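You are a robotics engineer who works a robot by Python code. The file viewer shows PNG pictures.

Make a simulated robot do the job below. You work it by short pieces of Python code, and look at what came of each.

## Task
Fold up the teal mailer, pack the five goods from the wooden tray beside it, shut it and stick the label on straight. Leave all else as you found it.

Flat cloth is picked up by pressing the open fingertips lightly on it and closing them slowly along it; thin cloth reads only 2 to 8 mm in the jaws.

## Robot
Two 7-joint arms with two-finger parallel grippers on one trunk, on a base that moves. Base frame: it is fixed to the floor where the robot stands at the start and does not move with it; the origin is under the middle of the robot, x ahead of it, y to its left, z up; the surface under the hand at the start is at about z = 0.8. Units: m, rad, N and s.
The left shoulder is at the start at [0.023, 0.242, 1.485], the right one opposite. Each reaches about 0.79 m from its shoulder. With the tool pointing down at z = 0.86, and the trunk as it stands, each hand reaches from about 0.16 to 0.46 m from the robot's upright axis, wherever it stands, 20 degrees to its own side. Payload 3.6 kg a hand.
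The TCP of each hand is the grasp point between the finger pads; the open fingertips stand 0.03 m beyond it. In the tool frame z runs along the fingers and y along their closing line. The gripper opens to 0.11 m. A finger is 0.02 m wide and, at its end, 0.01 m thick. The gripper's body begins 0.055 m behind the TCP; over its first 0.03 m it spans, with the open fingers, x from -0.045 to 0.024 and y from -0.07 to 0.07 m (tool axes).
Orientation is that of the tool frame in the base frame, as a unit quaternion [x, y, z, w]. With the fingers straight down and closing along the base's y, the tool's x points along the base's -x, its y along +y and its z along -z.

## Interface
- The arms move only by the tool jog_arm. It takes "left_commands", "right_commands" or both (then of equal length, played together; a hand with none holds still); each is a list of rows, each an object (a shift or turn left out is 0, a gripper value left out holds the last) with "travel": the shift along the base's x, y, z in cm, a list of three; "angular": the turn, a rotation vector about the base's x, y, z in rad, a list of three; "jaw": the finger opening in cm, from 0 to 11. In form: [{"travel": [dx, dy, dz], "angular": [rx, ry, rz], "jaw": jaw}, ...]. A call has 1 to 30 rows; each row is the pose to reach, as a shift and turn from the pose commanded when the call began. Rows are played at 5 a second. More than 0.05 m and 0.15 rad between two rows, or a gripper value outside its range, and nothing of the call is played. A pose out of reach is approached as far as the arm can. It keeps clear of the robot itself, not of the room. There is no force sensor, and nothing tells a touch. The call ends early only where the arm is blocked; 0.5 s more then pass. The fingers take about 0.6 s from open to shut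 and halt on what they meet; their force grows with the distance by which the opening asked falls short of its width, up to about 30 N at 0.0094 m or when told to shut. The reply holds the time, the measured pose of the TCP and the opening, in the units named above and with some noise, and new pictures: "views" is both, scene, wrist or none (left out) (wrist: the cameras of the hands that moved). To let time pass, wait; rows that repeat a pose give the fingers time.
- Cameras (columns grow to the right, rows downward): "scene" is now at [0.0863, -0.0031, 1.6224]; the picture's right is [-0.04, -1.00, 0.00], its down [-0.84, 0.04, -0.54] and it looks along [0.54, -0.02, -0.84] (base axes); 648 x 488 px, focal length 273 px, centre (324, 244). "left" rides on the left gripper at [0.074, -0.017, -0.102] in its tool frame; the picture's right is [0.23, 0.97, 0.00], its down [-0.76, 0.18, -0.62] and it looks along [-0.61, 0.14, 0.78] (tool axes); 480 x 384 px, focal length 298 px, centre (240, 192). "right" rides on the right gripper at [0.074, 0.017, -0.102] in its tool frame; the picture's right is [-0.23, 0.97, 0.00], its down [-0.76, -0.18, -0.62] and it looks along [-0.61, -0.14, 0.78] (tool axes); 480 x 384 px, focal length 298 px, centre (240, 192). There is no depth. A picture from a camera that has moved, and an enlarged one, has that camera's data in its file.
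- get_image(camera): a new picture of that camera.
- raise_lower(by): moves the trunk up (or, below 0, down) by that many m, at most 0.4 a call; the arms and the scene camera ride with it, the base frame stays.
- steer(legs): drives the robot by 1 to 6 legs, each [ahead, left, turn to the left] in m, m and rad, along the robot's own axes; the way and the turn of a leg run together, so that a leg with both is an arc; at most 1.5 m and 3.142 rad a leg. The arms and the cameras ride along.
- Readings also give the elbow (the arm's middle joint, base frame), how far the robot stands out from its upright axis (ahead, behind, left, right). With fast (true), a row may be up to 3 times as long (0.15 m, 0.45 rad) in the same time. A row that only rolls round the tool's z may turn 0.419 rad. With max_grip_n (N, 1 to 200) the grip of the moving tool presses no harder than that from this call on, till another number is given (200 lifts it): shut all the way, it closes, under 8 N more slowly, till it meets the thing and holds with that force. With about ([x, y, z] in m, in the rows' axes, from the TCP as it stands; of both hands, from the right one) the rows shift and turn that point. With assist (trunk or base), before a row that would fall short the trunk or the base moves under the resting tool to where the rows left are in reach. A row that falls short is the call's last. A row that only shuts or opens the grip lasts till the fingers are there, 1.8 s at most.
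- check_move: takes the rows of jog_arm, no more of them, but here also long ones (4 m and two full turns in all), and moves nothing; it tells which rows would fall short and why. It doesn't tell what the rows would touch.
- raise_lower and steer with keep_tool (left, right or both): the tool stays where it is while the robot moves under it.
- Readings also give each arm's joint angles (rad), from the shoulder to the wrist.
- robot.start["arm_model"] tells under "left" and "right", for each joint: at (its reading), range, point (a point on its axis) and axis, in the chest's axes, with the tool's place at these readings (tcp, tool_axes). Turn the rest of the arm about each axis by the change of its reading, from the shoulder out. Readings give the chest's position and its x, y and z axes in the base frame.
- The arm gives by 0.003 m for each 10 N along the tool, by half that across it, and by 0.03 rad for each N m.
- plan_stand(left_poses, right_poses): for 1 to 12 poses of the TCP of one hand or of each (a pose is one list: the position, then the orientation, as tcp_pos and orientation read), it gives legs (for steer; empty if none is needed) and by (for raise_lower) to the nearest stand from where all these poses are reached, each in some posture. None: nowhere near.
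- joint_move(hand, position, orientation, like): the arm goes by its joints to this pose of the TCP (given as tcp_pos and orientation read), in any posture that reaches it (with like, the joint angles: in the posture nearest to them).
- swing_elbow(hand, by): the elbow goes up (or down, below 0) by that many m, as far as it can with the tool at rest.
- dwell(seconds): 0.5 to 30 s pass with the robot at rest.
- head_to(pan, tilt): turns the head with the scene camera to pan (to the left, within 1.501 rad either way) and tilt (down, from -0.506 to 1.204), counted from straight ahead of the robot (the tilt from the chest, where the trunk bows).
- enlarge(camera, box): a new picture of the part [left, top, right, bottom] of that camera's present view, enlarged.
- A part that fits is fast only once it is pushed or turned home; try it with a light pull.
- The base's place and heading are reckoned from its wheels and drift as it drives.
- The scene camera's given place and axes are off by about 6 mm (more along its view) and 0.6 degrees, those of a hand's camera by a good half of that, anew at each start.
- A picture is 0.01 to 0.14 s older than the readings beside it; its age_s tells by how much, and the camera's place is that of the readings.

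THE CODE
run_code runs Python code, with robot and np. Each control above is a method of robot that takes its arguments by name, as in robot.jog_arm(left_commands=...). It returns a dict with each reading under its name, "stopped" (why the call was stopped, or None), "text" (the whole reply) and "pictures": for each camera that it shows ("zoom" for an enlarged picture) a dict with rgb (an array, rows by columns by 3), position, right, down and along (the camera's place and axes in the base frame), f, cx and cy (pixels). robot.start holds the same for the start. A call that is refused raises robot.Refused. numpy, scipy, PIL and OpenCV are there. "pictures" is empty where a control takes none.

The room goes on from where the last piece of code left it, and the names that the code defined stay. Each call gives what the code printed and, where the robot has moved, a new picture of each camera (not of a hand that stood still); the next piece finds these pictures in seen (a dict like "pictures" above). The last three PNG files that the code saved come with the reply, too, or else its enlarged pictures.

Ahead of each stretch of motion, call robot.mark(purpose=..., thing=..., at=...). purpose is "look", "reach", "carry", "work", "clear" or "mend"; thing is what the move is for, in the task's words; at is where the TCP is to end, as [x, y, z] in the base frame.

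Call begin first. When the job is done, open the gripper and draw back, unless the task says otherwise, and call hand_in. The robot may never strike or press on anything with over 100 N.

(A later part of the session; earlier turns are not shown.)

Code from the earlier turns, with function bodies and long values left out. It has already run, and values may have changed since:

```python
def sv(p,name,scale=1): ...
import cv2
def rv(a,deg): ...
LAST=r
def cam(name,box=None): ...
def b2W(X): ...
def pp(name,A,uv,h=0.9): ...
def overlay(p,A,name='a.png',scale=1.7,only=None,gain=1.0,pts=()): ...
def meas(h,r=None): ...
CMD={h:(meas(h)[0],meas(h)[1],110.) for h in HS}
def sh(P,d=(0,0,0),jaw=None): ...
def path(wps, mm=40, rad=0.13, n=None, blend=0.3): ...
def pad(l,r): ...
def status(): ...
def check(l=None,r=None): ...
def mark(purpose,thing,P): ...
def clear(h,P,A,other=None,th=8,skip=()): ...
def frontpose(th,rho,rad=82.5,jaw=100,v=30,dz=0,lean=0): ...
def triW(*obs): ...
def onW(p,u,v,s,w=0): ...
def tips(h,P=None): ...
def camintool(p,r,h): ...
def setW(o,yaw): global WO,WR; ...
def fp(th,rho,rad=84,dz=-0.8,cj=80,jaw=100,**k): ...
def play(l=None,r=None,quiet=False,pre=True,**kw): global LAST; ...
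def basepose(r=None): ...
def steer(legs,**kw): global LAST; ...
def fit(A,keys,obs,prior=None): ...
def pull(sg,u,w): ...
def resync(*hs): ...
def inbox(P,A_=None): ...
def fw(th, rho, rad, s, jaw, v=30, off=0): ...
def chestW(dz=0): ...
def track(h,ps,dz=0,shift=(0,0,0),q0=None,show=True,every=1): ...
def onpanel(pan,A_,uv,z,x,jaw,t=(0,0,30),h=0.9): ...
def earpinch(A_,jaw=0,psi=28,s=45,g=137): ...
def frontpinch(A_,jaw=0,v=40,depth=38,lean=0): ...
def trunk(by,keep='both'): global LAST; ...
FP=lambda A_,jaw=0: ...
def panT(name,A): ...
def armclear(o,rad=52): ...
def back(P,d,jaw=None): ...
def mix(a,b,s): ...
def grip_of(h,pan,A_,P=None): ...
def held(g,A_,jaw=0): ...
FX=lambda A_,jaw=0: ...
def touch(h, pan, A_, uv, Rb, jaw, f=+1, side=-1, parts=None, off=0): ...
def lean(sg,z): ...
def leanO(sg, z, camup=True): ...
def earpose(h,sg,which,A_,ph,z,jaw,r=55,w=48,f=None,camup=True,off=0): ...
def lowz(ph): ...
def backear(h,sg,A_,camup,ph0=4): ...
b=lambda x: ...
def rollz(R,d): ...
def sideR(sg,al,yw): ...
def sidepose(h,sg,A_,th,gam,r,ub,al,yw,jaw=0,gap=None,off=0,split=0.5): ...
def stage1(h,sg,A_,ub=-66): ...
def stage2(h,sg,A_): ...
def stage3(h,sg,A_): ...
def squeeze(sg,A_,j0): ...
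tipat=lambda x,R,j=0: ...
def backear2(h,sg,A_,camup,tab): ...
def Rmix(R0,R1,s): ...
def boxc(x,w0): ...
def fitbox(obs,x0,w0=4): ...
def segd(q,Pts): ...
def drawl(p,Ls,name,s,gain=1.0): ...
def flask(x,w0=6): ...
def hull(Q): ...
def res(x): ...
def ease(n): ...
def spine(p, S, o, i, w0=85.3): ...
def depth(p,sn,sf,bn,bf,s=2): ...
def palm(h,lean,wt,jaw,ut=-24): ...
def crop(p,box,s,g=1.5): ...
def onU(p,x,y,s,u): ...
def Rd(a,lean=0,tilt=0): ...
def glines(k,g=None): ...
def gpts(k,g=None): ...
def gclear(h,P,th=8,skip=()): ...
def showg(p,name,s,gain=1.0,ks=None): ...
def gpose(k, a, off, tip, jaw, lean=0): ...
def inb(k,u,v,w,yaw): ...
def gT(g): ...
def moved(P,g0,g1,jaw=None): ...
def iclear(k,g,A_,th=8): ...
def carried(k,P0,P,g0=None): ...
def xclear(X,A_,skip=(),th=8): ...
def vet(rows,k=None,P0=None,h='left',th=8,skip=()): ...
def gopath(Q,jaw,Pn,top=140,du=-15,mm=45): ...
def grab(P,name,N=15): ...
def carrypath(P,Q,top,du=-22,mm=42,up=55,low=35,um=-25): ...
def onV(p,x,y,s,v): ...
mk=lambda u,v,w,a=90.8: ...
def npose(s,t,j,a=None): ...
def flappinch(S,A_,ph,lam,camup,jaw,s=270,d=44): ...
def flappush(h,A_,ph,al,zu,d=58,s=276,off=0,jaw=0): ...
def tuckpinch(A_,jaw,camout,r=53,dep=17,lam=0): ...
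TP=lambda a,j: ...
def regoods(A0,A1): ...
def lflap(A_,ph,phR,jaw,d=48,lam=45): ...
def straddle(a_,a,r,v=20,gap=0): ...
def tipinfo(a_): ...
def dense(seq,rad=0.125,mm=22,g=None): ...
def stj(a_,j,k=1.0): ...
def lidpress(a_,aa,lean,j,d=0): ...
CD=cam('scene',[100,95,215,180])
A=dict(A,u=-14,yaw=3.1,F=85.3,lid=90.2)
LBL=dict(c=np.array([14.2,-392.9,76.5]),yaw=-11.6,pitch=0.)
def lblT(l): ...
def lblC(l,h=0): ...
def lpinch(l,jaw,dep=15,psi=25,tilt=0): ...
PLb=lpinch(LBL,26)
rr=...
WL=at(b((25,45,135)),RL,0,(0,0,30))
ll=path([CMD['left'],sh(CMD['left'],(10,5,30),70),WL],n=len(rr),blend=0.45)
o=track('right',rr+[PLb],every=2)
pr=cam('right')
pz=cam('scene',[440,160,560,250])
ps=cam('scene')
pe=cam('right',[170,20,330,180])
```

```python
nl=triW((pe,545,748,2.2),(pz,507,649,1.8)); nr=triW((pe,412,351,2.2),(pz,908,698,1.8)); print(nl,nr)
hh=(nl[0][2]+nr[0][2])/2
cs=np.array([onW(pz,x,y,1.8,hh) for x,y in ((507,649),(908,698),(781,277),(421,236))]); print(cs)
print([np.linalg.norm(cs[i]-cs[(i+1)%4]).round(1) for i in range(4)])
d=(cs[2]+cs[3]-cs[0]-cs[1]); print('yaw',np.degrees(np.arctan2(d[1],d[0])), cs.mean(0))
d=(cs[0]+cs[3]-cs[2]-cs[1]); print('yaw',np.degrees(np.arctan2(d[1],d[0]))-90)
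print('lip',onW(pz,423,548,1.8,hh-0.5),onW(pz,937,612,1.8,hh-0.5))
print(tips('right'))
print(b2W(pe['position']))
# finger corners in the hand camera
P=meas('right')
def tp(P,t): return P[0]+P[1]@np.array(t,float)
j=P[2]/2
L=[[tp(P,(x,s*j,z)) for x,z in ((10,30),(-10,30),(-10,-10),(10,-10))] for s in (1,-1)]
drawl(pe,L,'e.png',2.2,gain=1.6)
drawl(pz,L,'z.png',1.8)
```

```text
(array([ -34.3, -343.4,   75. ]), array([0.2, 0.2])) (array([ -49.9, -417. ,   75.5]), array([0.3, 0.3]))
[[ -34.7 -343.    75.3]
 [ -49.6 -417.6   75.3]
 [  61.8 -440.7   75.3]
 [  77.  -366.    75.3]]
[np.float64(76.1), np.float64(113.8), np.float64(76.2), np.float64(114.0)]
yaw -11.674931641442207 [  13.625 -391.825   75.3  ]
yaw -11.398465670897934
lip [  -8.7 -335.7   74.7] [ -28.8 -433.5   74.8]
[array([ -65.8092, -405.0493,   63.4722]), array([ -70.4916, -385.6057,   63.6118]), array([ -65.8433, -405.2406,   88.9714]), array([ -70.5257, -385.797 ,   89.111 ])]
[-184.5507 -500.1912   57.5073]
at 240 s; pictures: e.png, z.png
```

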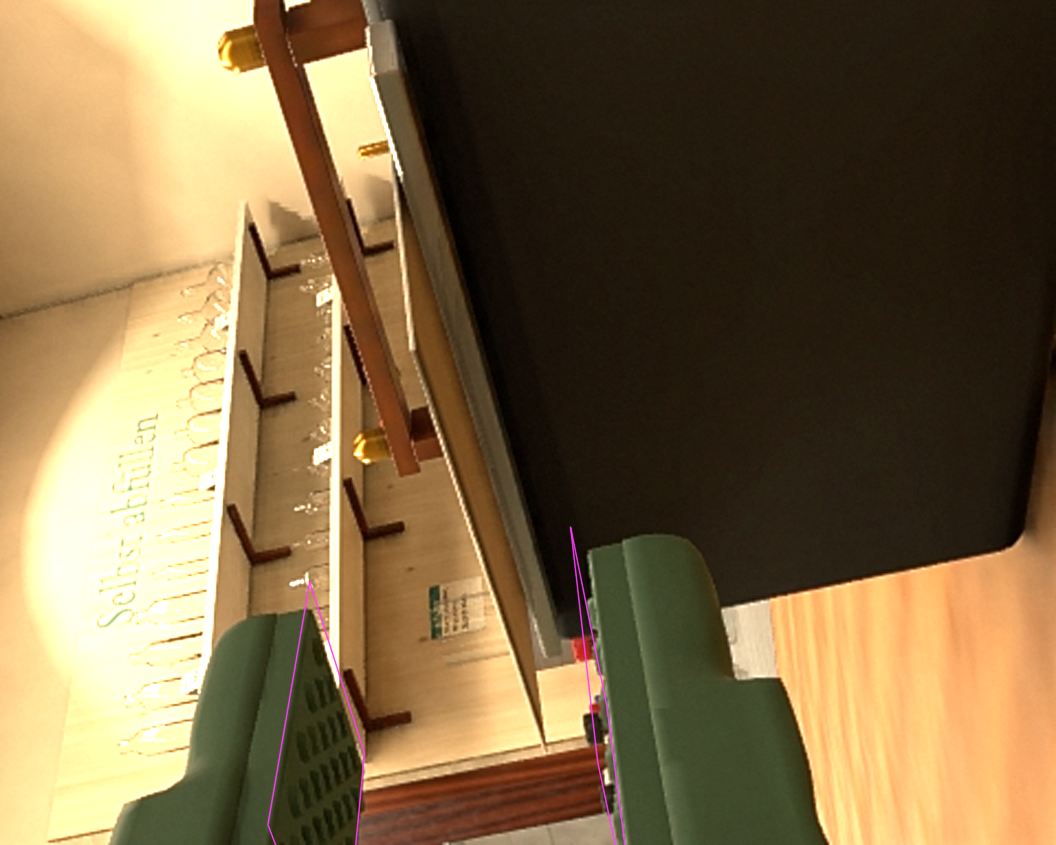

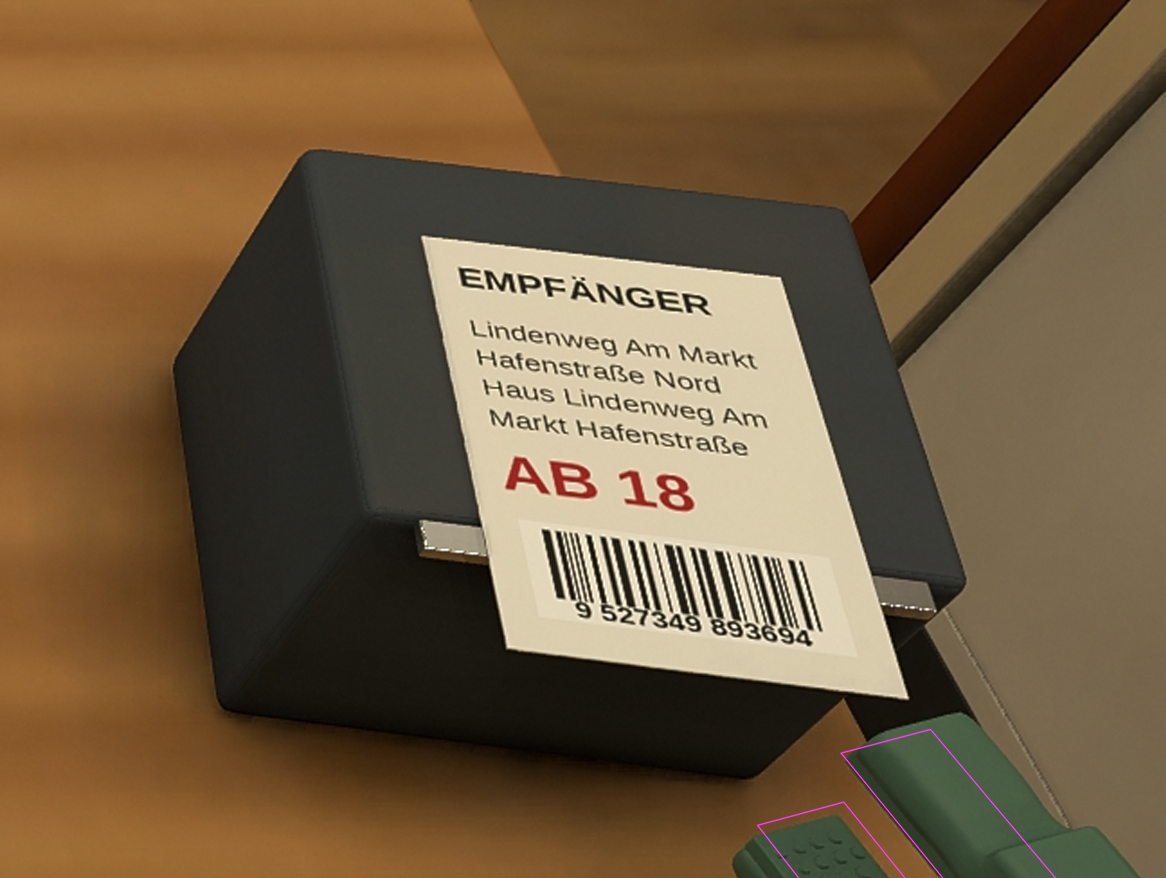

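```python
LBL={'c':np.array([13.6,-391.8,75.6]),'yaw':-11.55,'pitch':0.0}
PG=lpinch(LBL,14,dep=15.5)
mark('reach','label',PG)
rows=[back(PG,28,24),back(PG,12,20),back(PG,3,16),PG,sh(PG,jaw=0)]
play(None,rows)
pz=cam('scene',[440,160,560,250]); drawl(pz,[lblC(LBL)],'z.png',1.8)
pe=cam('right',[170,20,330,180]); drawl(pe,[lblC(LBL)],'e.png',2.2,gain=1.6)
```

```text
left tcp [  4.1  93.2 160.9] err [-0.06  0.36 -0.4 ] rot [0.24 0.03 0.27] jaw 0.1/0.0 q [ 1.02  0.53 -0.78  1.9   1.81 -1.93  0.17] elb [-189.  382.  202.]
right tcp [ -55.5 -391.    76.7] err [ 0.71 -0.52  1.1 ] rot [ 0.25 -0.06  0.03] jaw 0.0/0.0 q [-0.01 -0.09  0.77  1.91  1.86 -1.18 -2.62] elb [-445. -234.   59.]
at 241 s; pictures: scene, right, z.png, e.png
```

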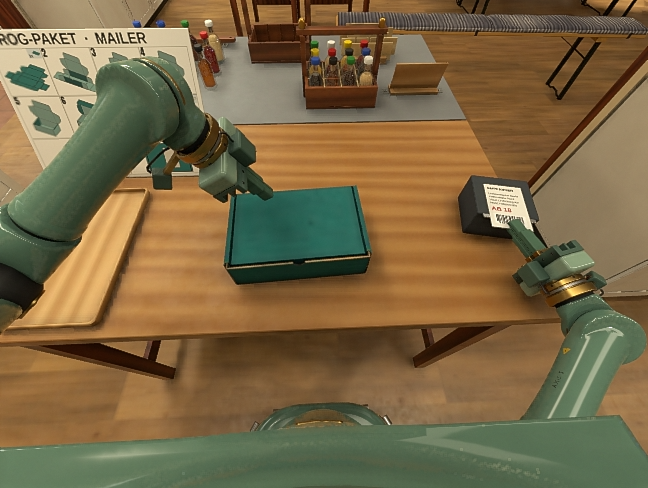

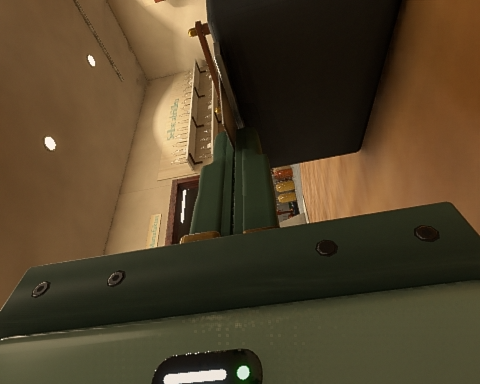

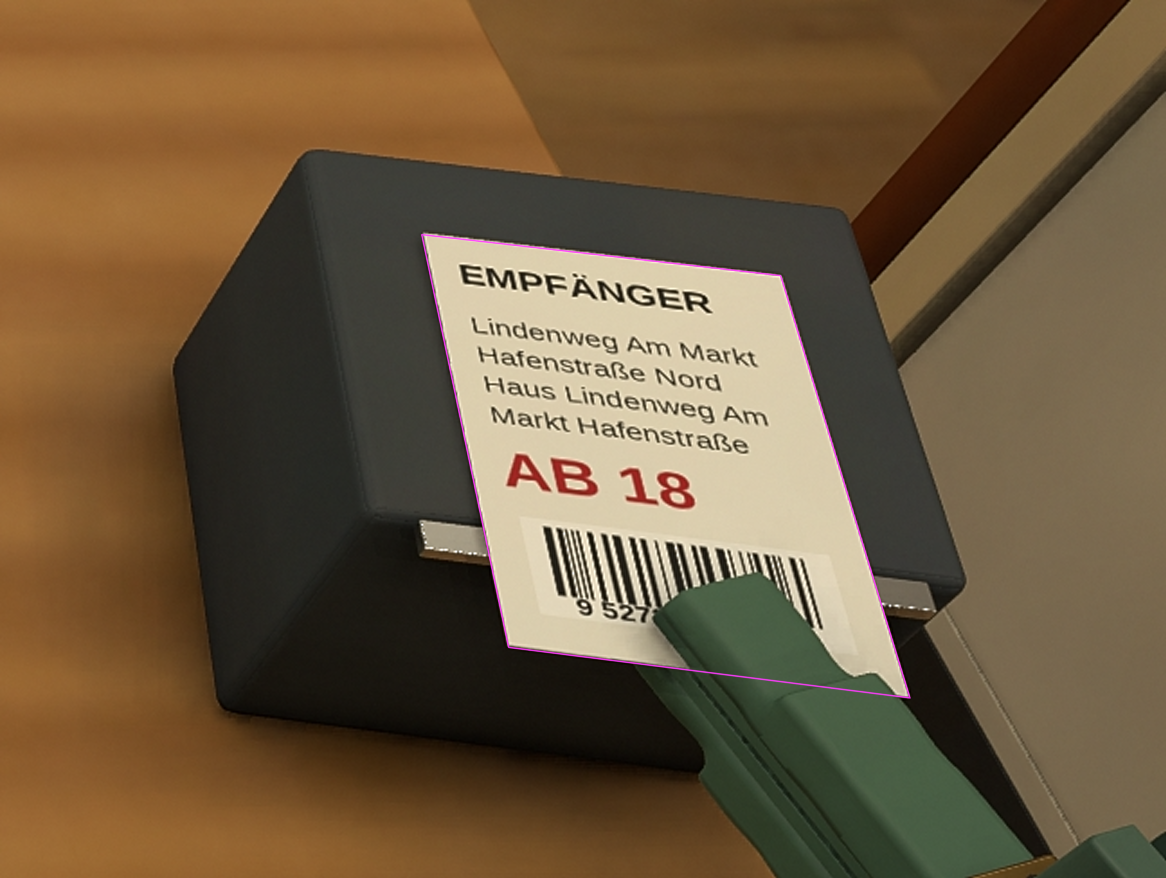

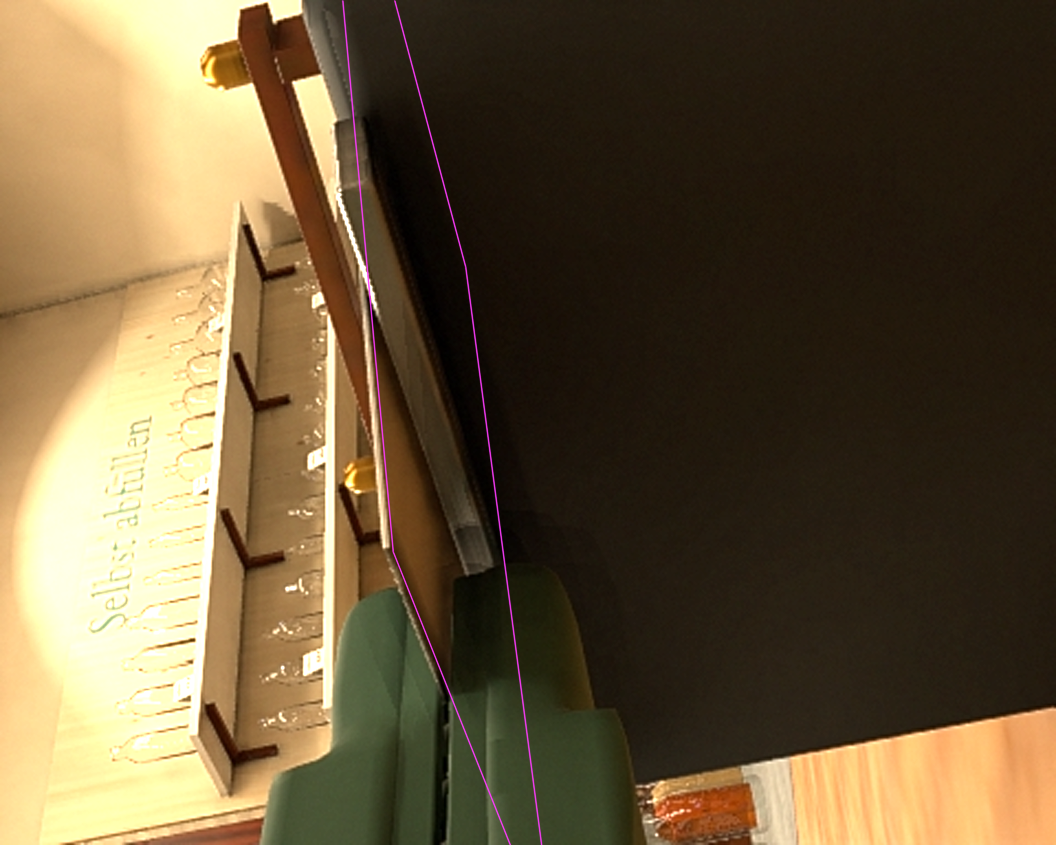

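```python
def ray_(p,x,y,s): 
    d=p['along']+p['right']*(x/s-p['cx'])/p['f']+p['down']*(y/s-p['cy'])/p['f'];return d/np.linalg.norm(d)
def vdir(p,segs,s):
    N=np.array([np.cross(ray_(p,*a,s),ray_(p,*c,s)) for a,c in segs]);N/=np.linalg.norm(N,axis=1)[:,None]
    return np.linalg.svd(N)[2][-1]
ex=vdir(CD,[((0,437),(1062,421)),((53,8),(977,2)),((0,817),(325,811)),((424,503),(880,494))],1.8)
ey=vdir(CD,[((49,8),(322,812)),((977,2),(1101,603)),((518,8),(632,427)),((424,503),(510,783))],1.8)
print(ex,ey,ex@ey)
if ex[1]>0: ex=-ex
if ey[2]>0: ey=-ey
ex=ex-ey*(ex@ey);ex/=np.linalg.norm(ex);nn=np.cross(ex,ey)
def cardxy(x,y):
    d=ray_(CD,x,y,1.8);X=d/abs(d@nn);return np.array([X@ex,X@ey])
a0,a1,l0,l1=[cardxy(*q) for q in ((424,503),(880,494),(634,547),(766,544))]
k=76/np.linalg.norm(l1-l0);print('box width',np.linalg.norm(a1-a0)*k,'label from left/top',(l0-a0)*k,(l1-a0)*k,'right',(a1-l1)*k)
pb=cam('scene',[215,170,385,298]); overlay(pb,A,'b.png',2.0,gain=1.3)
sv(np.clip(cv2.resize(pb['rgb'],None,fx=2,fy=2,interpolation=cv2.INTER_CUBIC)*1.4,0,255).astype(np.uint8),'b0.png')
pl=cam('left'); overlay(pl,A,'l.png',2.0,gain=1.2)
```

```text
[-0.2129 -0.977  -0.0142] [-0.5028  0.107  -0.8578] 0.01466827708003441
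box width 260.14444623036906 label from left/top [111.7978  27.8316] [187.7948  28.503 ] right [ 72.3338 -25.6327]
at 241 s; pictures: b.png, b0.png, l.png
```

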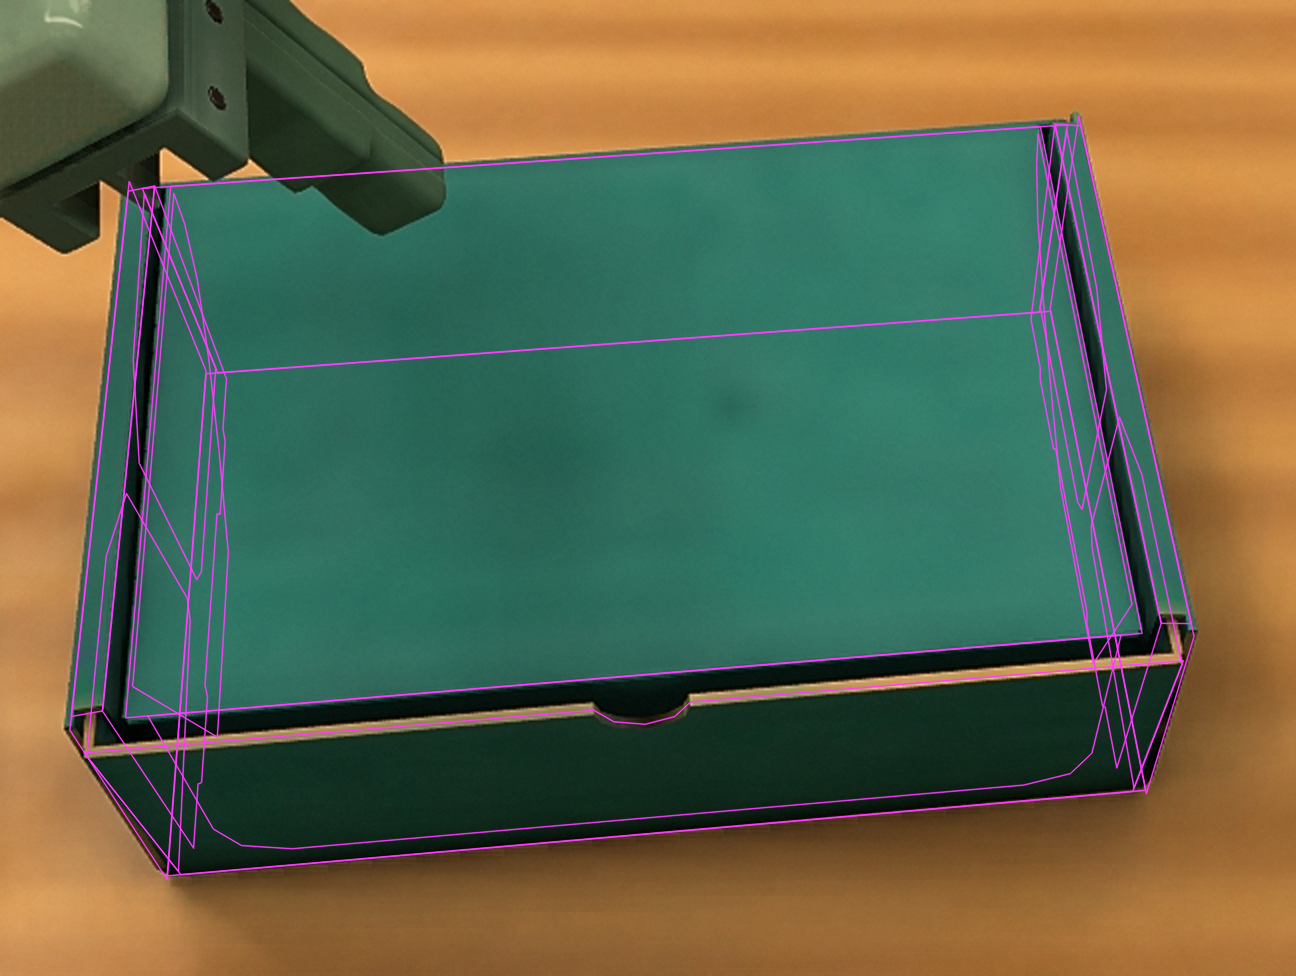

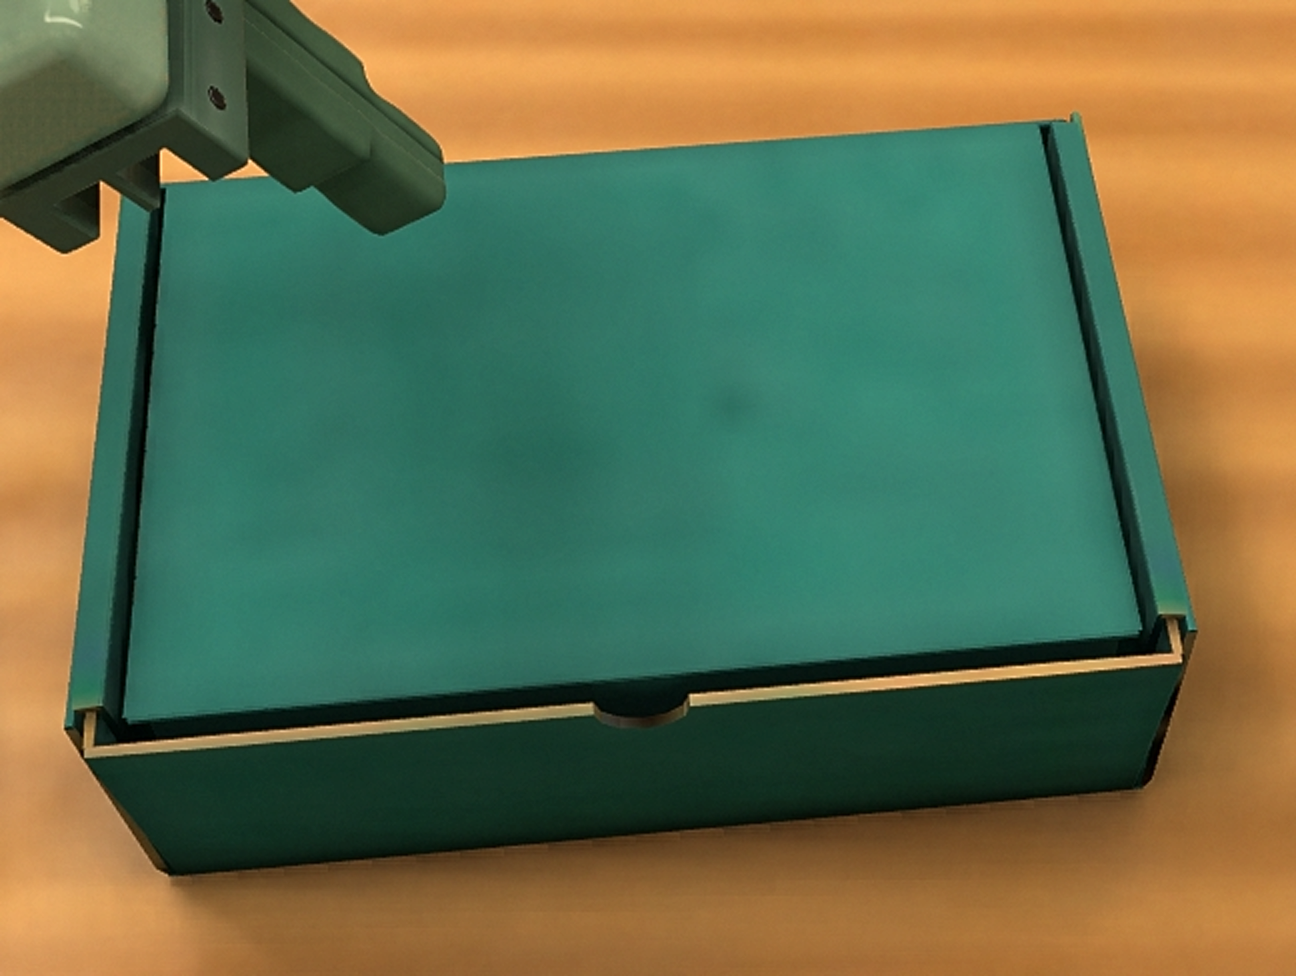

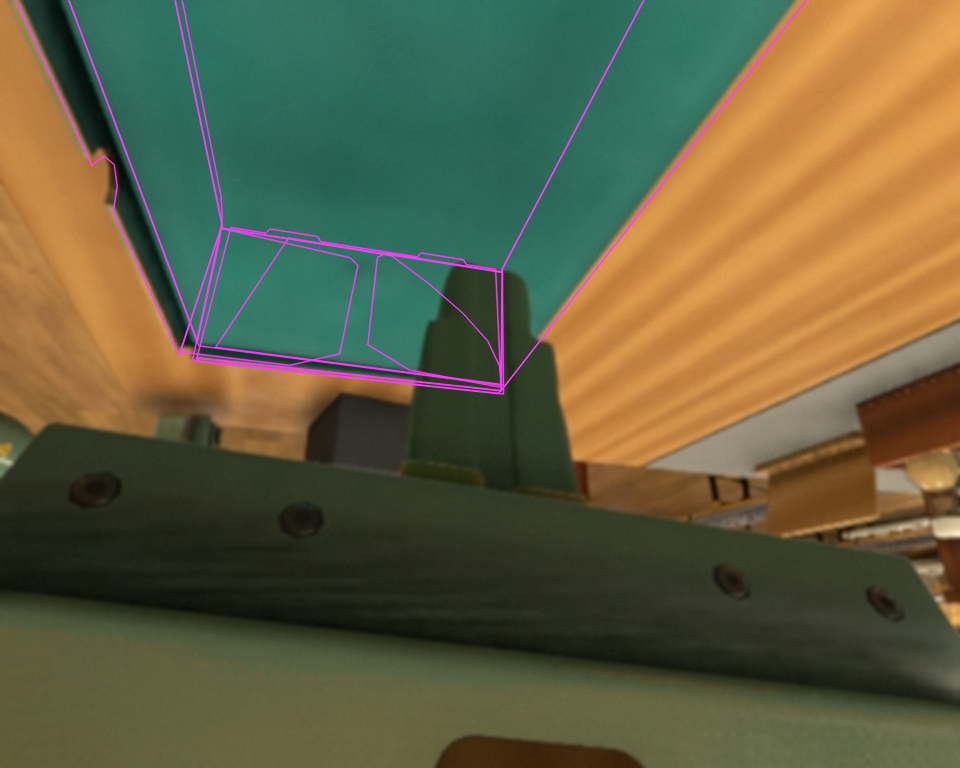

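```python
lc=[onW(pb,x,y,2.0,w) for x,y,w in ((127,720,83.3),(1141,633,83.3),(1040,126,85),(165,188,85))]
print(np.array(lc))
def yw(a,c): d=c-a;return np.degrees(np.arctan2(d[1],d[0]))
print('front',yw(lc[1],lc[0])-90,'back',yw(lc[2],lc[3])-90,'left',yw(lc[0],lc[3]),'right',yw(lc[1],lc[2]), np.mean(lc,0))
print([pp('lid',A,uv,-0.4).round(1) for uv in ((324,117.5),(324,-117.5),(164.5,-117.5),(164.5,117.5))])
print(b((0,0,0)), b((0,-20,84)))
# label in the hand (from the commanded pose)
Rl,cl=lblT(LBL); GL=(PG[1].T@Rl, PG[1].T@(cl-PG[0]))
def lab_of(P,G=None):
    G=G or GL;return P[1]@G[0],P[0]+P[1]@G[1]
def labC(P,G=None):
    R,c=lab_of(P,G);return np.array([[-57,38,0],[-57,-38,0],[57,-38,0],[57,38,0]])@R.T+c
def hand_for(R,c,jaw=0,G=None):
    G=G or GL;Rh=R@G[0].T;return (c-Rh@G[1],Rh,float(jaw))
YW=3.1
def place(th=9,up=0,du=0,dv=0,yaw=None,jaw=0):
    yaw=YW if yaw is None else yaw
    far=b((57+du,-20+dv,0));far[2]=WFAR+0.4+up
    R=rv([0,0,1],yaw)@rv([0,1,0],th);return hand_for(R,far-R@[57,0,0],jaw)
WFAR=84.7
PT=place();print(PT[0],labC(PT).round(1));print(clear('right',PT,A,CMD['left'],th=22))
PH=place(up=14)
L1=sh(PG,(-2,0,10),0);L2=sh(PG,(-10,4,34),0)
M1=(np.array([-88,-300,128.]),Rmix(PG[1],PH[1],0.35),0.0);M2=(np.array([-92,-70,128.]),Rmix(PG[1],PH[1],0.9),0.0)
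r1=[sh(PG,(-0.5,0,3),0),L1,sh(PG,(-5,1,21),0),L2]
r2=path([L2,M1,M2,PH],mm=38,blend=0.45)
for P in r1+r2:
    print(P[0].round(),labC(P)[:,2].min().round(),clear('right',P,A,CMD['left'],th=12))
o=track('right',r1+r2+[PT],every=3);print(armclear(o));check(None,r1+r2+[PT])
```

```text
[[-101.5  144.3   83.3]
 [ -88.2  -87.9   83.3]
 [  71.5  -79.8   85. ]
 [  58.1  155.3   85. ]]
front 3.278217681459921 back 3.26215934215908 left 3.9427221064039077 right 2.9035595530275926 [-15.025  32.975  84.15 ]
[array([-99.2, 145.9,  81.3]), array([-86.5, -88.8,  81.3]), array([ 72.8, -80.2,  84.7]), array([ 60.1, 154.5,  84.7])]
[-14.   32.8   0. ] [-12.9184  12.8293  84.    ]
[-79.2763  -3.4617 104.7621] [[-70.5  47.8 102.9]
 [-66.4 -28.1 102.9]
 [ 46.1 -22.   85.1]
 [ 41.9  53.9  85.1]]
{'f+|F': 7.9, 'body|F': 21.0, 'f+|lid': 5.7, 'f-|lid': 18.0, 'f+|T': 9.4}
[ -57. -390.   79.] 79.0 {'f+|disp': 11.6, 'f+|label': -0.4, 'f-|disp': 11.9, 'f-|label': -0.4, 'body|table': 8.6}
[ -58. -390.   86.] 86.0 {'f+|label': -0.6, 'f-|label': 6.6}
[ -61. -389.   97.] 97.0 {'f+|label': 4.8}
[ -66. -386.  110.] 110.0 {}
[ -75. -353.  117.] 114.0 {}
[ -83. -319.  123.] 118.0 {}
[ -87. -285.  127.] 119.0 {}
[ -89. -249.  128.] 118.0 {}
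[ -89. -214.  128.] 117.0 {}
[ -90. -179.  128.] 115.0 {}
[ -91. -143.  128.] 114.0 {}
[ -91. -108.  128.] 112.0 {}
[-91. -73. 127.] 110.0 {}
[-86. -38. 124.] 105.0 {}
[-79.  -3. 119.] 99.0 {}
0 e0.0 [-0.   -0.1   0.79  1.93  1.85 -1.21 -2.61] elb [-445. -230.   58.] wr [-242. -435.   79.] d 391
3 e0.0 [-0.08 -0.04  0.73  2.05  1.81 -1.11 -2.51] elb [-469. -246.   61.] wr [-251. -431.  110.] d 362
6 e0.0 [-0.38  0.17  0.33  2.32  1.5  -0.64 -2.36] elb [-549. -300.   93.] wr [-267. -347.  138.] d 295
9 e0.0 [-0.37  0.27 -0.08  2.41  0.68 -0.46 -1.77] elb [-541. -320.   95.] wr [-264. -252.  146.] d 270
12 e0.0 [-0.25  0.14 -0.42  2.37  0.19 -0.58 -1.45] elb [-513. -273.   74.] wr [-259. -157.  151.] d 280
15 e0.0 [-0.1   0.12 -0.64  2.19 -0.19 -0.58 -1.09] elb [-471. -260.   62.] wr [-245.  -93.  132.] d 327
['table 14', 'table 21', 'table 32', 'table 45', 'table 56', 'label 159', 'label 169', 'label 176', 'label 182', 'label 191', 'label 203', 'label 219', 'table 87', 'table 85', 'table 81', 'table 67']
check 16 rows: right hand would fall short: row 12 (row 12: the arm would meet the robot's body; short by 0.009 m and 0.0 rad; another posture of the arm reaches the last pose; with assist the robot looks for a place from which the rows are in reach)
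at 241 s; pictures: scene
```

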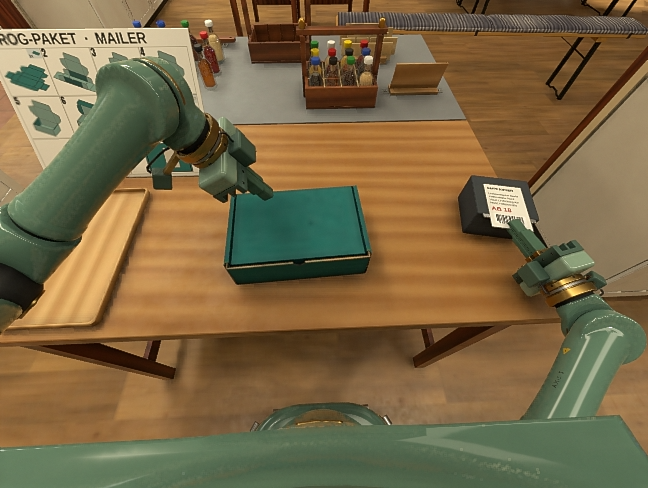

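```python
YW=3.25
PT=place();PH=place(up=14)
L1=sh(PG,(-1,0,10),0);L2=sh(PG,(-3,5,34),0)
r1=[sh(PG,(-0.3,0,3),0),L1,sh(PG,(-2,1,21),0),L2]
ax_=lab_of(PT)[0][:,0]
for u1,u2,s1 in ((-62,-72,0.4),(-55,-65,0.5),(-40,-50,0.5)):
    M1=(np.array([u1,-300,128.]),Rmix(PG[1],PH[1],s1),0.0);M2=(np.array([u2,-70,128.]),Rmix(PG[1],PH[1],1.0),0.0)
    r2=path([L2,M1,M2,PH],mm=38,blend=0.45)
    print([ (P[0].round(),clear('right',P,A,CMD['left'],th=10)) for P in r2 if clear('right',P,A,CMD['left'],th=10)])
    check(None,r1+r2+[PT,sh(PT,-ax_*12),sh(PT,-ax_*24),sh(PT,-ax_*34)])
```

```text
[]
check 19 rows: right hand would fall short: row 13 (row 13: the arm would meet the robot's body; short by 0.023 m and 0.017 rad; another posture of the arm reaches the last pose; with assist the robot looks for a place from which the rows are in reach)
[]
check 19 rows: right hand would fall short: row 13 (row 13: the arm would meet the robot's body; short by 0.035 m and 0.017 rad; another posture of the arm reaches the last pose; with assist the robot looks for a place from which the rows are in reach)
[]
check 19 rows: right hand would fall short: row 13 (row 13: the arm would meet the robot's body; short by 0.035 m and 0.017 rad; another posture of the arm reaches the last pose; with assist the robot looks for a place from which the rows are in reach)
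at 241 s; pictures: scene
```

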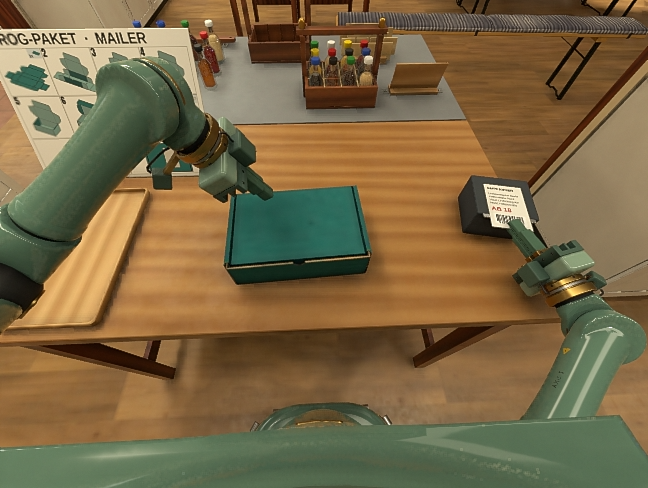

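```python
import io,contextlib,re
def q_check(l,r):
    with contextlib.redirect_stdout(io.StringIO()): t=check(l,r)
    return t
tail=[PT,sh(PT,-ax_*12),sh(PT,-ax_*24),sh(PT,-ax_*34)]
for u1,w1,u2,w2,s1,s2 in ((-120,128,-110,128,0.3,0.9),(-140,128,-100,128,0.0,0.7),(-90,170,-90,150,0.3,0.9),(-60,200,-80,160,0.3,0.9),(-110,128,-85,128,1.5,1.6),(-62,128,-72,128,-0.8,0.5),(-100,160,-95,140,1.0,1.5)):
    M1=(np.array([u1,-300,w1*1.]),Rmix(PG[1],PH[1],s1),0.0);M2=(np.array([u2,-70,w2*1.]),Rmix(PG[1],PH[1],s2),0.0)
    r2=path([L2,M1,M2,PH],mm=38,blend=0.45)
    print((u1,w1,u2,w2,s1,s2),len(r1+r2),q_check(None,r1+r2+tail)[:150])
print(LAST['text'])
```

```text
(-120, 128, -110, 128, 0.3, 0.9) 15 right hand would fall short: row 12 (row 12: the arm would meet the robot's body; short by 0.022 m and 0.017 rad; another posture of the arm reaches t
(-140, 128, -100, 128, 0.0, 0.7) 16 right hand would fall short: row 12 (row 12: the arm would meet the robot's body; short by 0.022 m and 0.017 rad; another posture of the arm reaches t
(-90, 170, -90, 150, 0.3, 0.9) 15 right hand would fall short: row 13 (row 13: the arm would meet the robot's body; short by 0.025 m and 0.017 rad; another posture of the arm reaches t
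(-60, 200, -80, 160, 0.3, 0.9) 16 right hand would fall short: row 14 (row 14: the arm would meet the robot's body; short by 0.024 m and 0.017 rad; another posture of the arm reaches t
(-110, 128, -85, 128, 1.5, 1.6) 16 right hand would fall short: row 16 (row 16: the arm would meet the robot's body; short by 0.035 m and 0.105 rad; another posture of the arm reaches t
(-62, 128, -72, 128, -0.8, 0.5) 15 right hand would fall short: row 9 (row 9: the arm would meet the robot's body; short by 0.022 m and 0.035 rad; another posture of the arm reaches the
(-100, 160, -95, 140, 1.0, 1.5) 15 right hand would fall short: row 14 (row 14: the arm would meet the robot's body; short by 0.011 m and 0.017 rad; another posture of the arm reaches t
time: 241.3
left_tcp_pos: [0.6653, 0.081, 0.9609]
left_orientation: [0.729, 0.638, -0.145, 0.199]
left_gripper_width: 0.0001
left_joint angles: [1.025, 0.527, -0.777, 1.895, 1.813, -1.932, 0.166]
left_elbow: [0.5406, 0.4047, 1.0021]
right_tcp_pos: [0.5008, -0.3783, 0.8767]
right_orientation: [-0.502, 0.497, -0.496, 0.505]
right_gripper_width: 0.0
right_joint angles: [-0.012, -0.086, 0.773, 1.913, 1.857, -1.185, -2.625]
right_elbow: [0.1556, -0.1393, 0.8595]
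right joints allow a turn about the tool's z of: [6.283, -0.175]
trunk travel left (down, up): [-0.287, 0.476]
robot x, y, heading: [0.1623, 0.1, -0.219]
stands out: [0.544, 0.322, 0.455, 0.517]
chest position: [0.2184, 0.088, 1.1726]
chest axes: [[0.9629, -0.2171, -0.1602], [0.22, 0.9755, 0.0], [0.1563, -0.0353, 0.9871]]
head pan, tilt: [-0.042, 1.005]
at 241 s; pictures: scene
```

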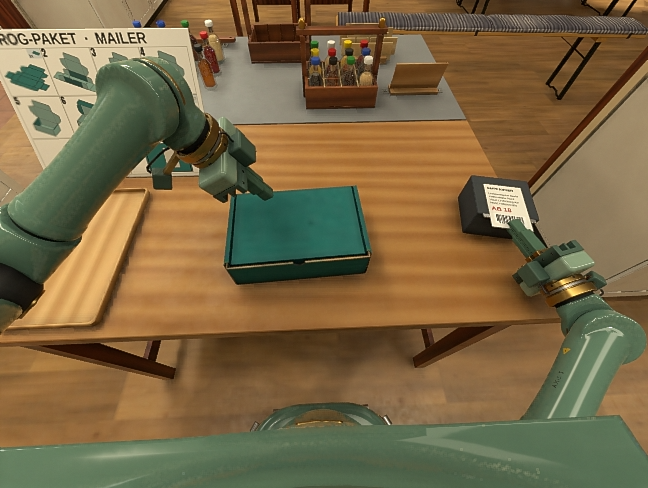

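```python
ps=cam('scene')
for x,y in ((1145,595),(1290,590),(1122,545)): print(onW(ps,x,y,2,-800))
# elbow circle at a few poses of the carry
def elbows(P):
    c,C=chestW(0);q,e,pts=track('right',path([CMD['right'],P],mm=30),show=False)[-1]
    S,E,Wr=pts[1],pts[3],pts[5];a=(Wr-S)/np.linalg.norm(Wr-S);O=S+a*((E-S)@a)
    return [(d,(O+rv(a,d)@(E-O)).round()) for d in (-45,-30,-15,0,15,30,45)]
M1=(np.array([-72,-300,125.]),Rmix(PG[1],PH[1],0.35),0.0)
for P in (L2,M1,PT): print(elbows(P))
```

```text
[  120.8 -1283.8  -800. ]
[  118.3 -1660.5  -800. ]
[  260.2 -1296.8  -800. ]
[(-45, array([-532., -405.,  131.])), (-30, array([-523., -352.,   98.])), (-15, array([-500., -299.,   74.])), (0, array([-465., -249.,   61.])), (15, array([-420., -205.,   58.])), (30, array([-368., -171.,   67.])), (45, array([-313., -149.,   87.]))]
[(-45, array([-515., -471.,  184.])), (-30, array([-535., -420.,  144.])), (-15, array([-540., -362.,  110.])), (0, array([-531., -301.,   85.])), (15, array([-507., -240.,   70.])), (30, array([-470., -183.,   67.])), (45, array([-423., -135.,   74.]))]
[(-45, array([-330., -368.,   97.])), (-30, array([-385., -340.,   74.])), (-15, array([-436., -299.,   63.])), (0, array([-479., -249.,   63.])), (15, array([-510., -193.,   75.])), (30, array([-529., -134.,   98.])), (45, array([-533.,  -76.,  130.]))]
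at 241 s; pictures: none, as the robot has not moved
```

```python
M1=(np.array([-68,-315,124.]),Rmix(PG[1],PH[1],0.3),0.0)
ra=r1+path([L2,M1],mm=26)
mark('carry','label',PT)
play(None,ra)
pz=cam('scene',[400,140,560,260]); drawl(pz,[labC(meas('right'))],'z.png',1.8)
pe=cam('right',[150,0,330,180]); drawl(pe,[labC(meas('right'))],'e.png',2.2,gain=1.3)
```

```text
left tcp [  3.9  93.2 161. ] err [-0.26  0.32 -0.3 ] rot [0.24 0.17 0.15] jaw 0.1/0.0 q [ 1.02  0.53 -0.78  1.9   1.81 -1.93  0.17] elb [-189.  382.  202.]
right tcp [ -67.2 -315.6  124.9] err [ 0.84 -0.61  0.9 ] rot [ 0.15 -0.14 -0.16] jaw 0.0/0.0 q [-0.17 -0.08  0.56  2.22  1.63 -1.05 -2.38] elb [-496. -231.   66.]
at 243 s; pictures: scene, right, z.png, e.png
```

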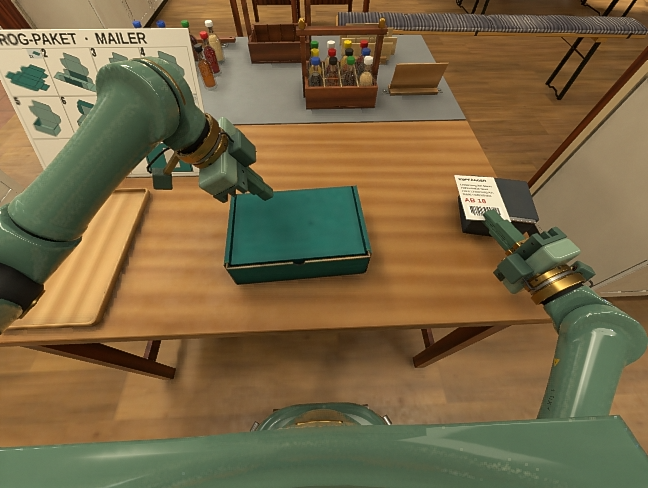

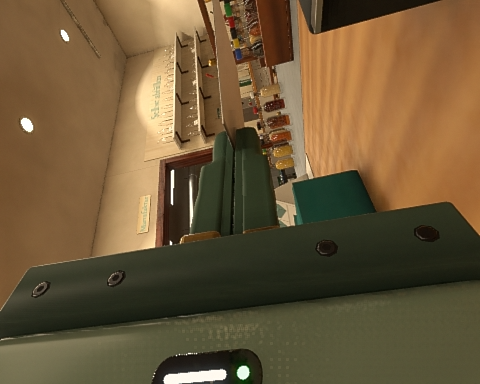

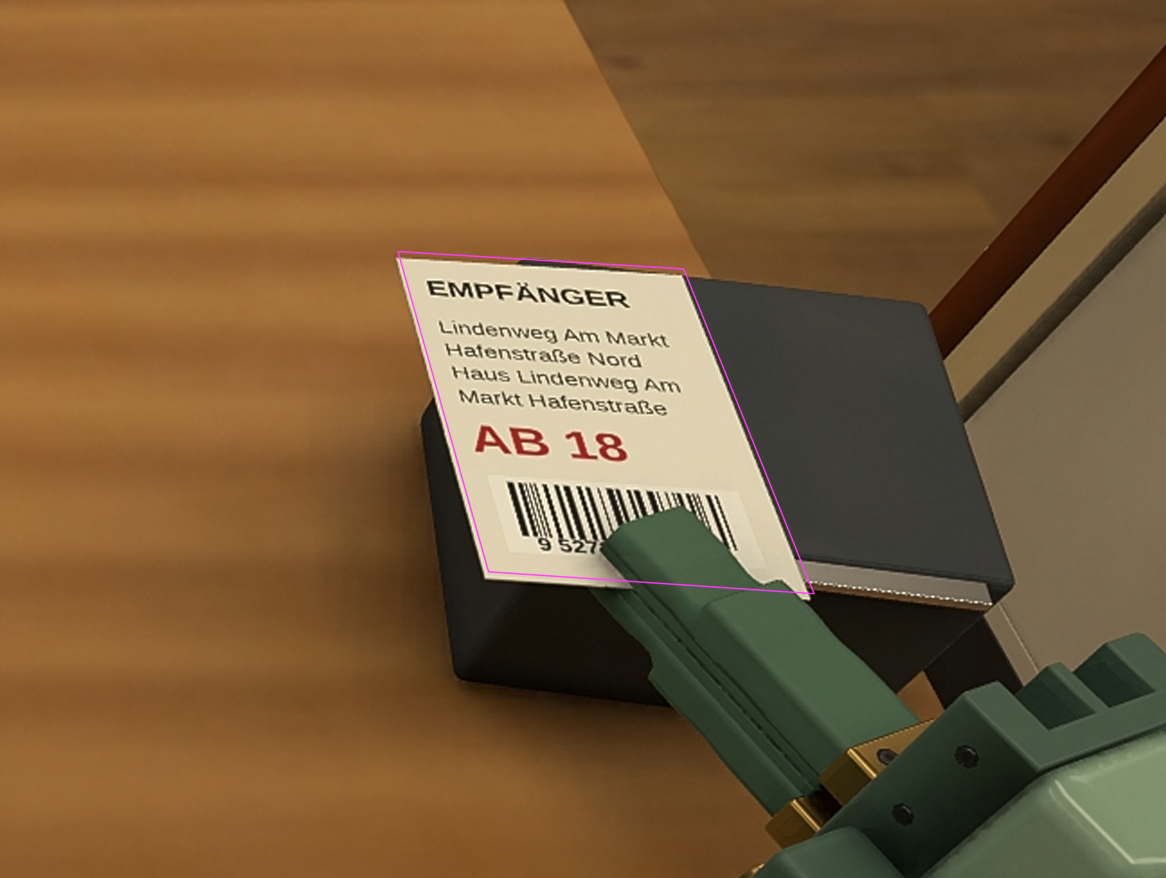

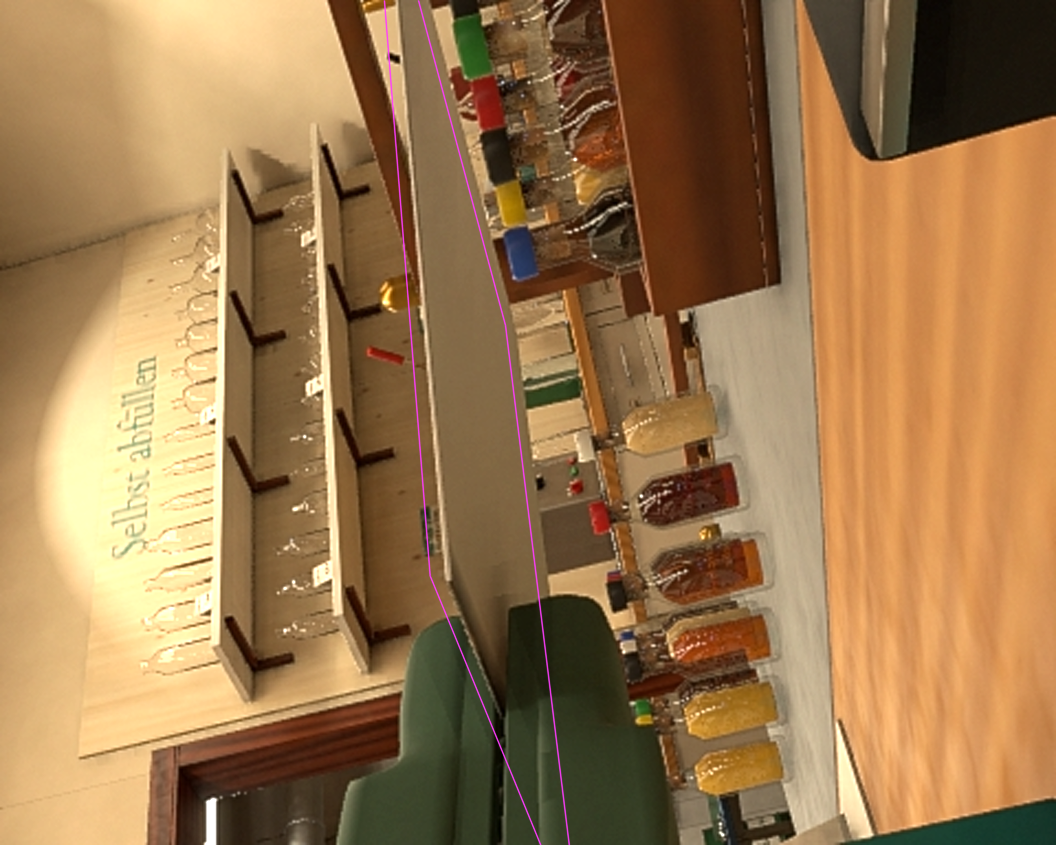

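```python
mark('carry','label',PT)
LAST=robot.swing_elbow(hand='right',by=0.08); print(LAST['stopped'],LAST['text'].split('\n')[:2]); status()
resync and None
M2=(np.array([-80,-70,128.]),Rmix(PG[1],PH[1],0.92),0.0)
r2=path([CMD['right'],M2,PH],mm=38,blend=0.45)
print(q_check(None,r2+tail))
```

```text
None ['time: 244.7', 'left_tcp_pos: [0.6654, 0.081, 0.961]']
left tcp [  4.2  93.2 161. ] err [ 0.04  0.38 -0.3 ] rot [0.24 0.17 0.15] jaw 0.1/0.0 q [ 1.02  0.53 -0.78  1.9   1.81 -1.93  0.17] elb [-189.  382.  202.]
right tcp [ -67.2 -316.8  123.6] err [ 0.81 -1.84 -0.4 ] rot [ 0.04 -0.35  0.13] jaw 0.0/0.0 q [-0.44  0.61  0.18  2.22  1.49 -0.13 -2.37] elb [-537. -422.  149.]
every row is in reach
at 245 s; pictures: scene
```

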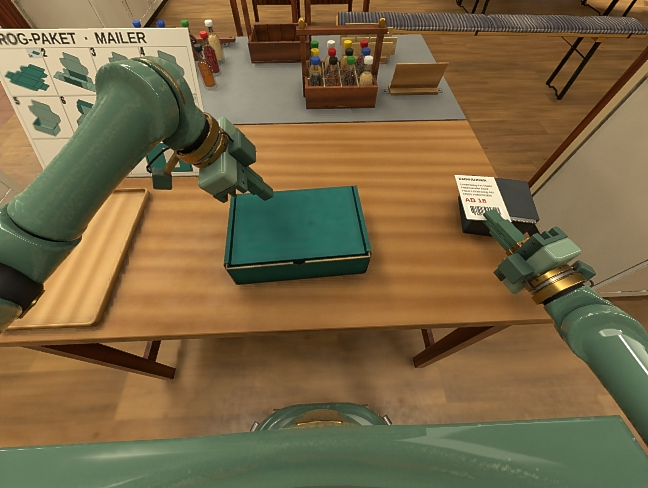

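```python
PH=place(up=10)
r2=path([CMD['right'],M2,PH],mm=38,blend=0.45)
play(None,r2)
pb=cam('scene',[215,170,385,298])
lidC=np.array([pp('lid',A,uv,-0.4) for uv in ((324,117.5),(324,-117.5),(164.5,-117.5),(164.5,117.5))])
drawl(pb,[labC(meas('right')),lidC],'b.png',2.0,gain=1.1)
pr=cam('right');drawl(pr,[labC(meas('right')),lidC],'r.png',2.0,gain=1.2)
pl=cam('left');drawl(pl,[labC(meas('right')),lidC],'l.png',2.0,gain=1.0)
```

```text
left tcp [  4.1  93.2 161. ] err [-0.06  0.36 -0.3 ] rot [0.24 0.17 0.15] jaw 0.1/0.0 q [ 1.02  0.53 -0.78  1.9   1.81 -1.93  0.17] elb [-189.  382.  202.]
right tcp [-77.4  -4.5 115. ] err [ 1.82 -0.68  0.24] rot [ 0.08 -0.32 -0.24] jaw 0.0/0.0 q [-0.18 -0.02 -0.55  2.22  0.05 -0.57 -1.45] elb [-497. -220.   68.]
at 248 s; pictures: scene, right, b.png, r.png, l.png
```

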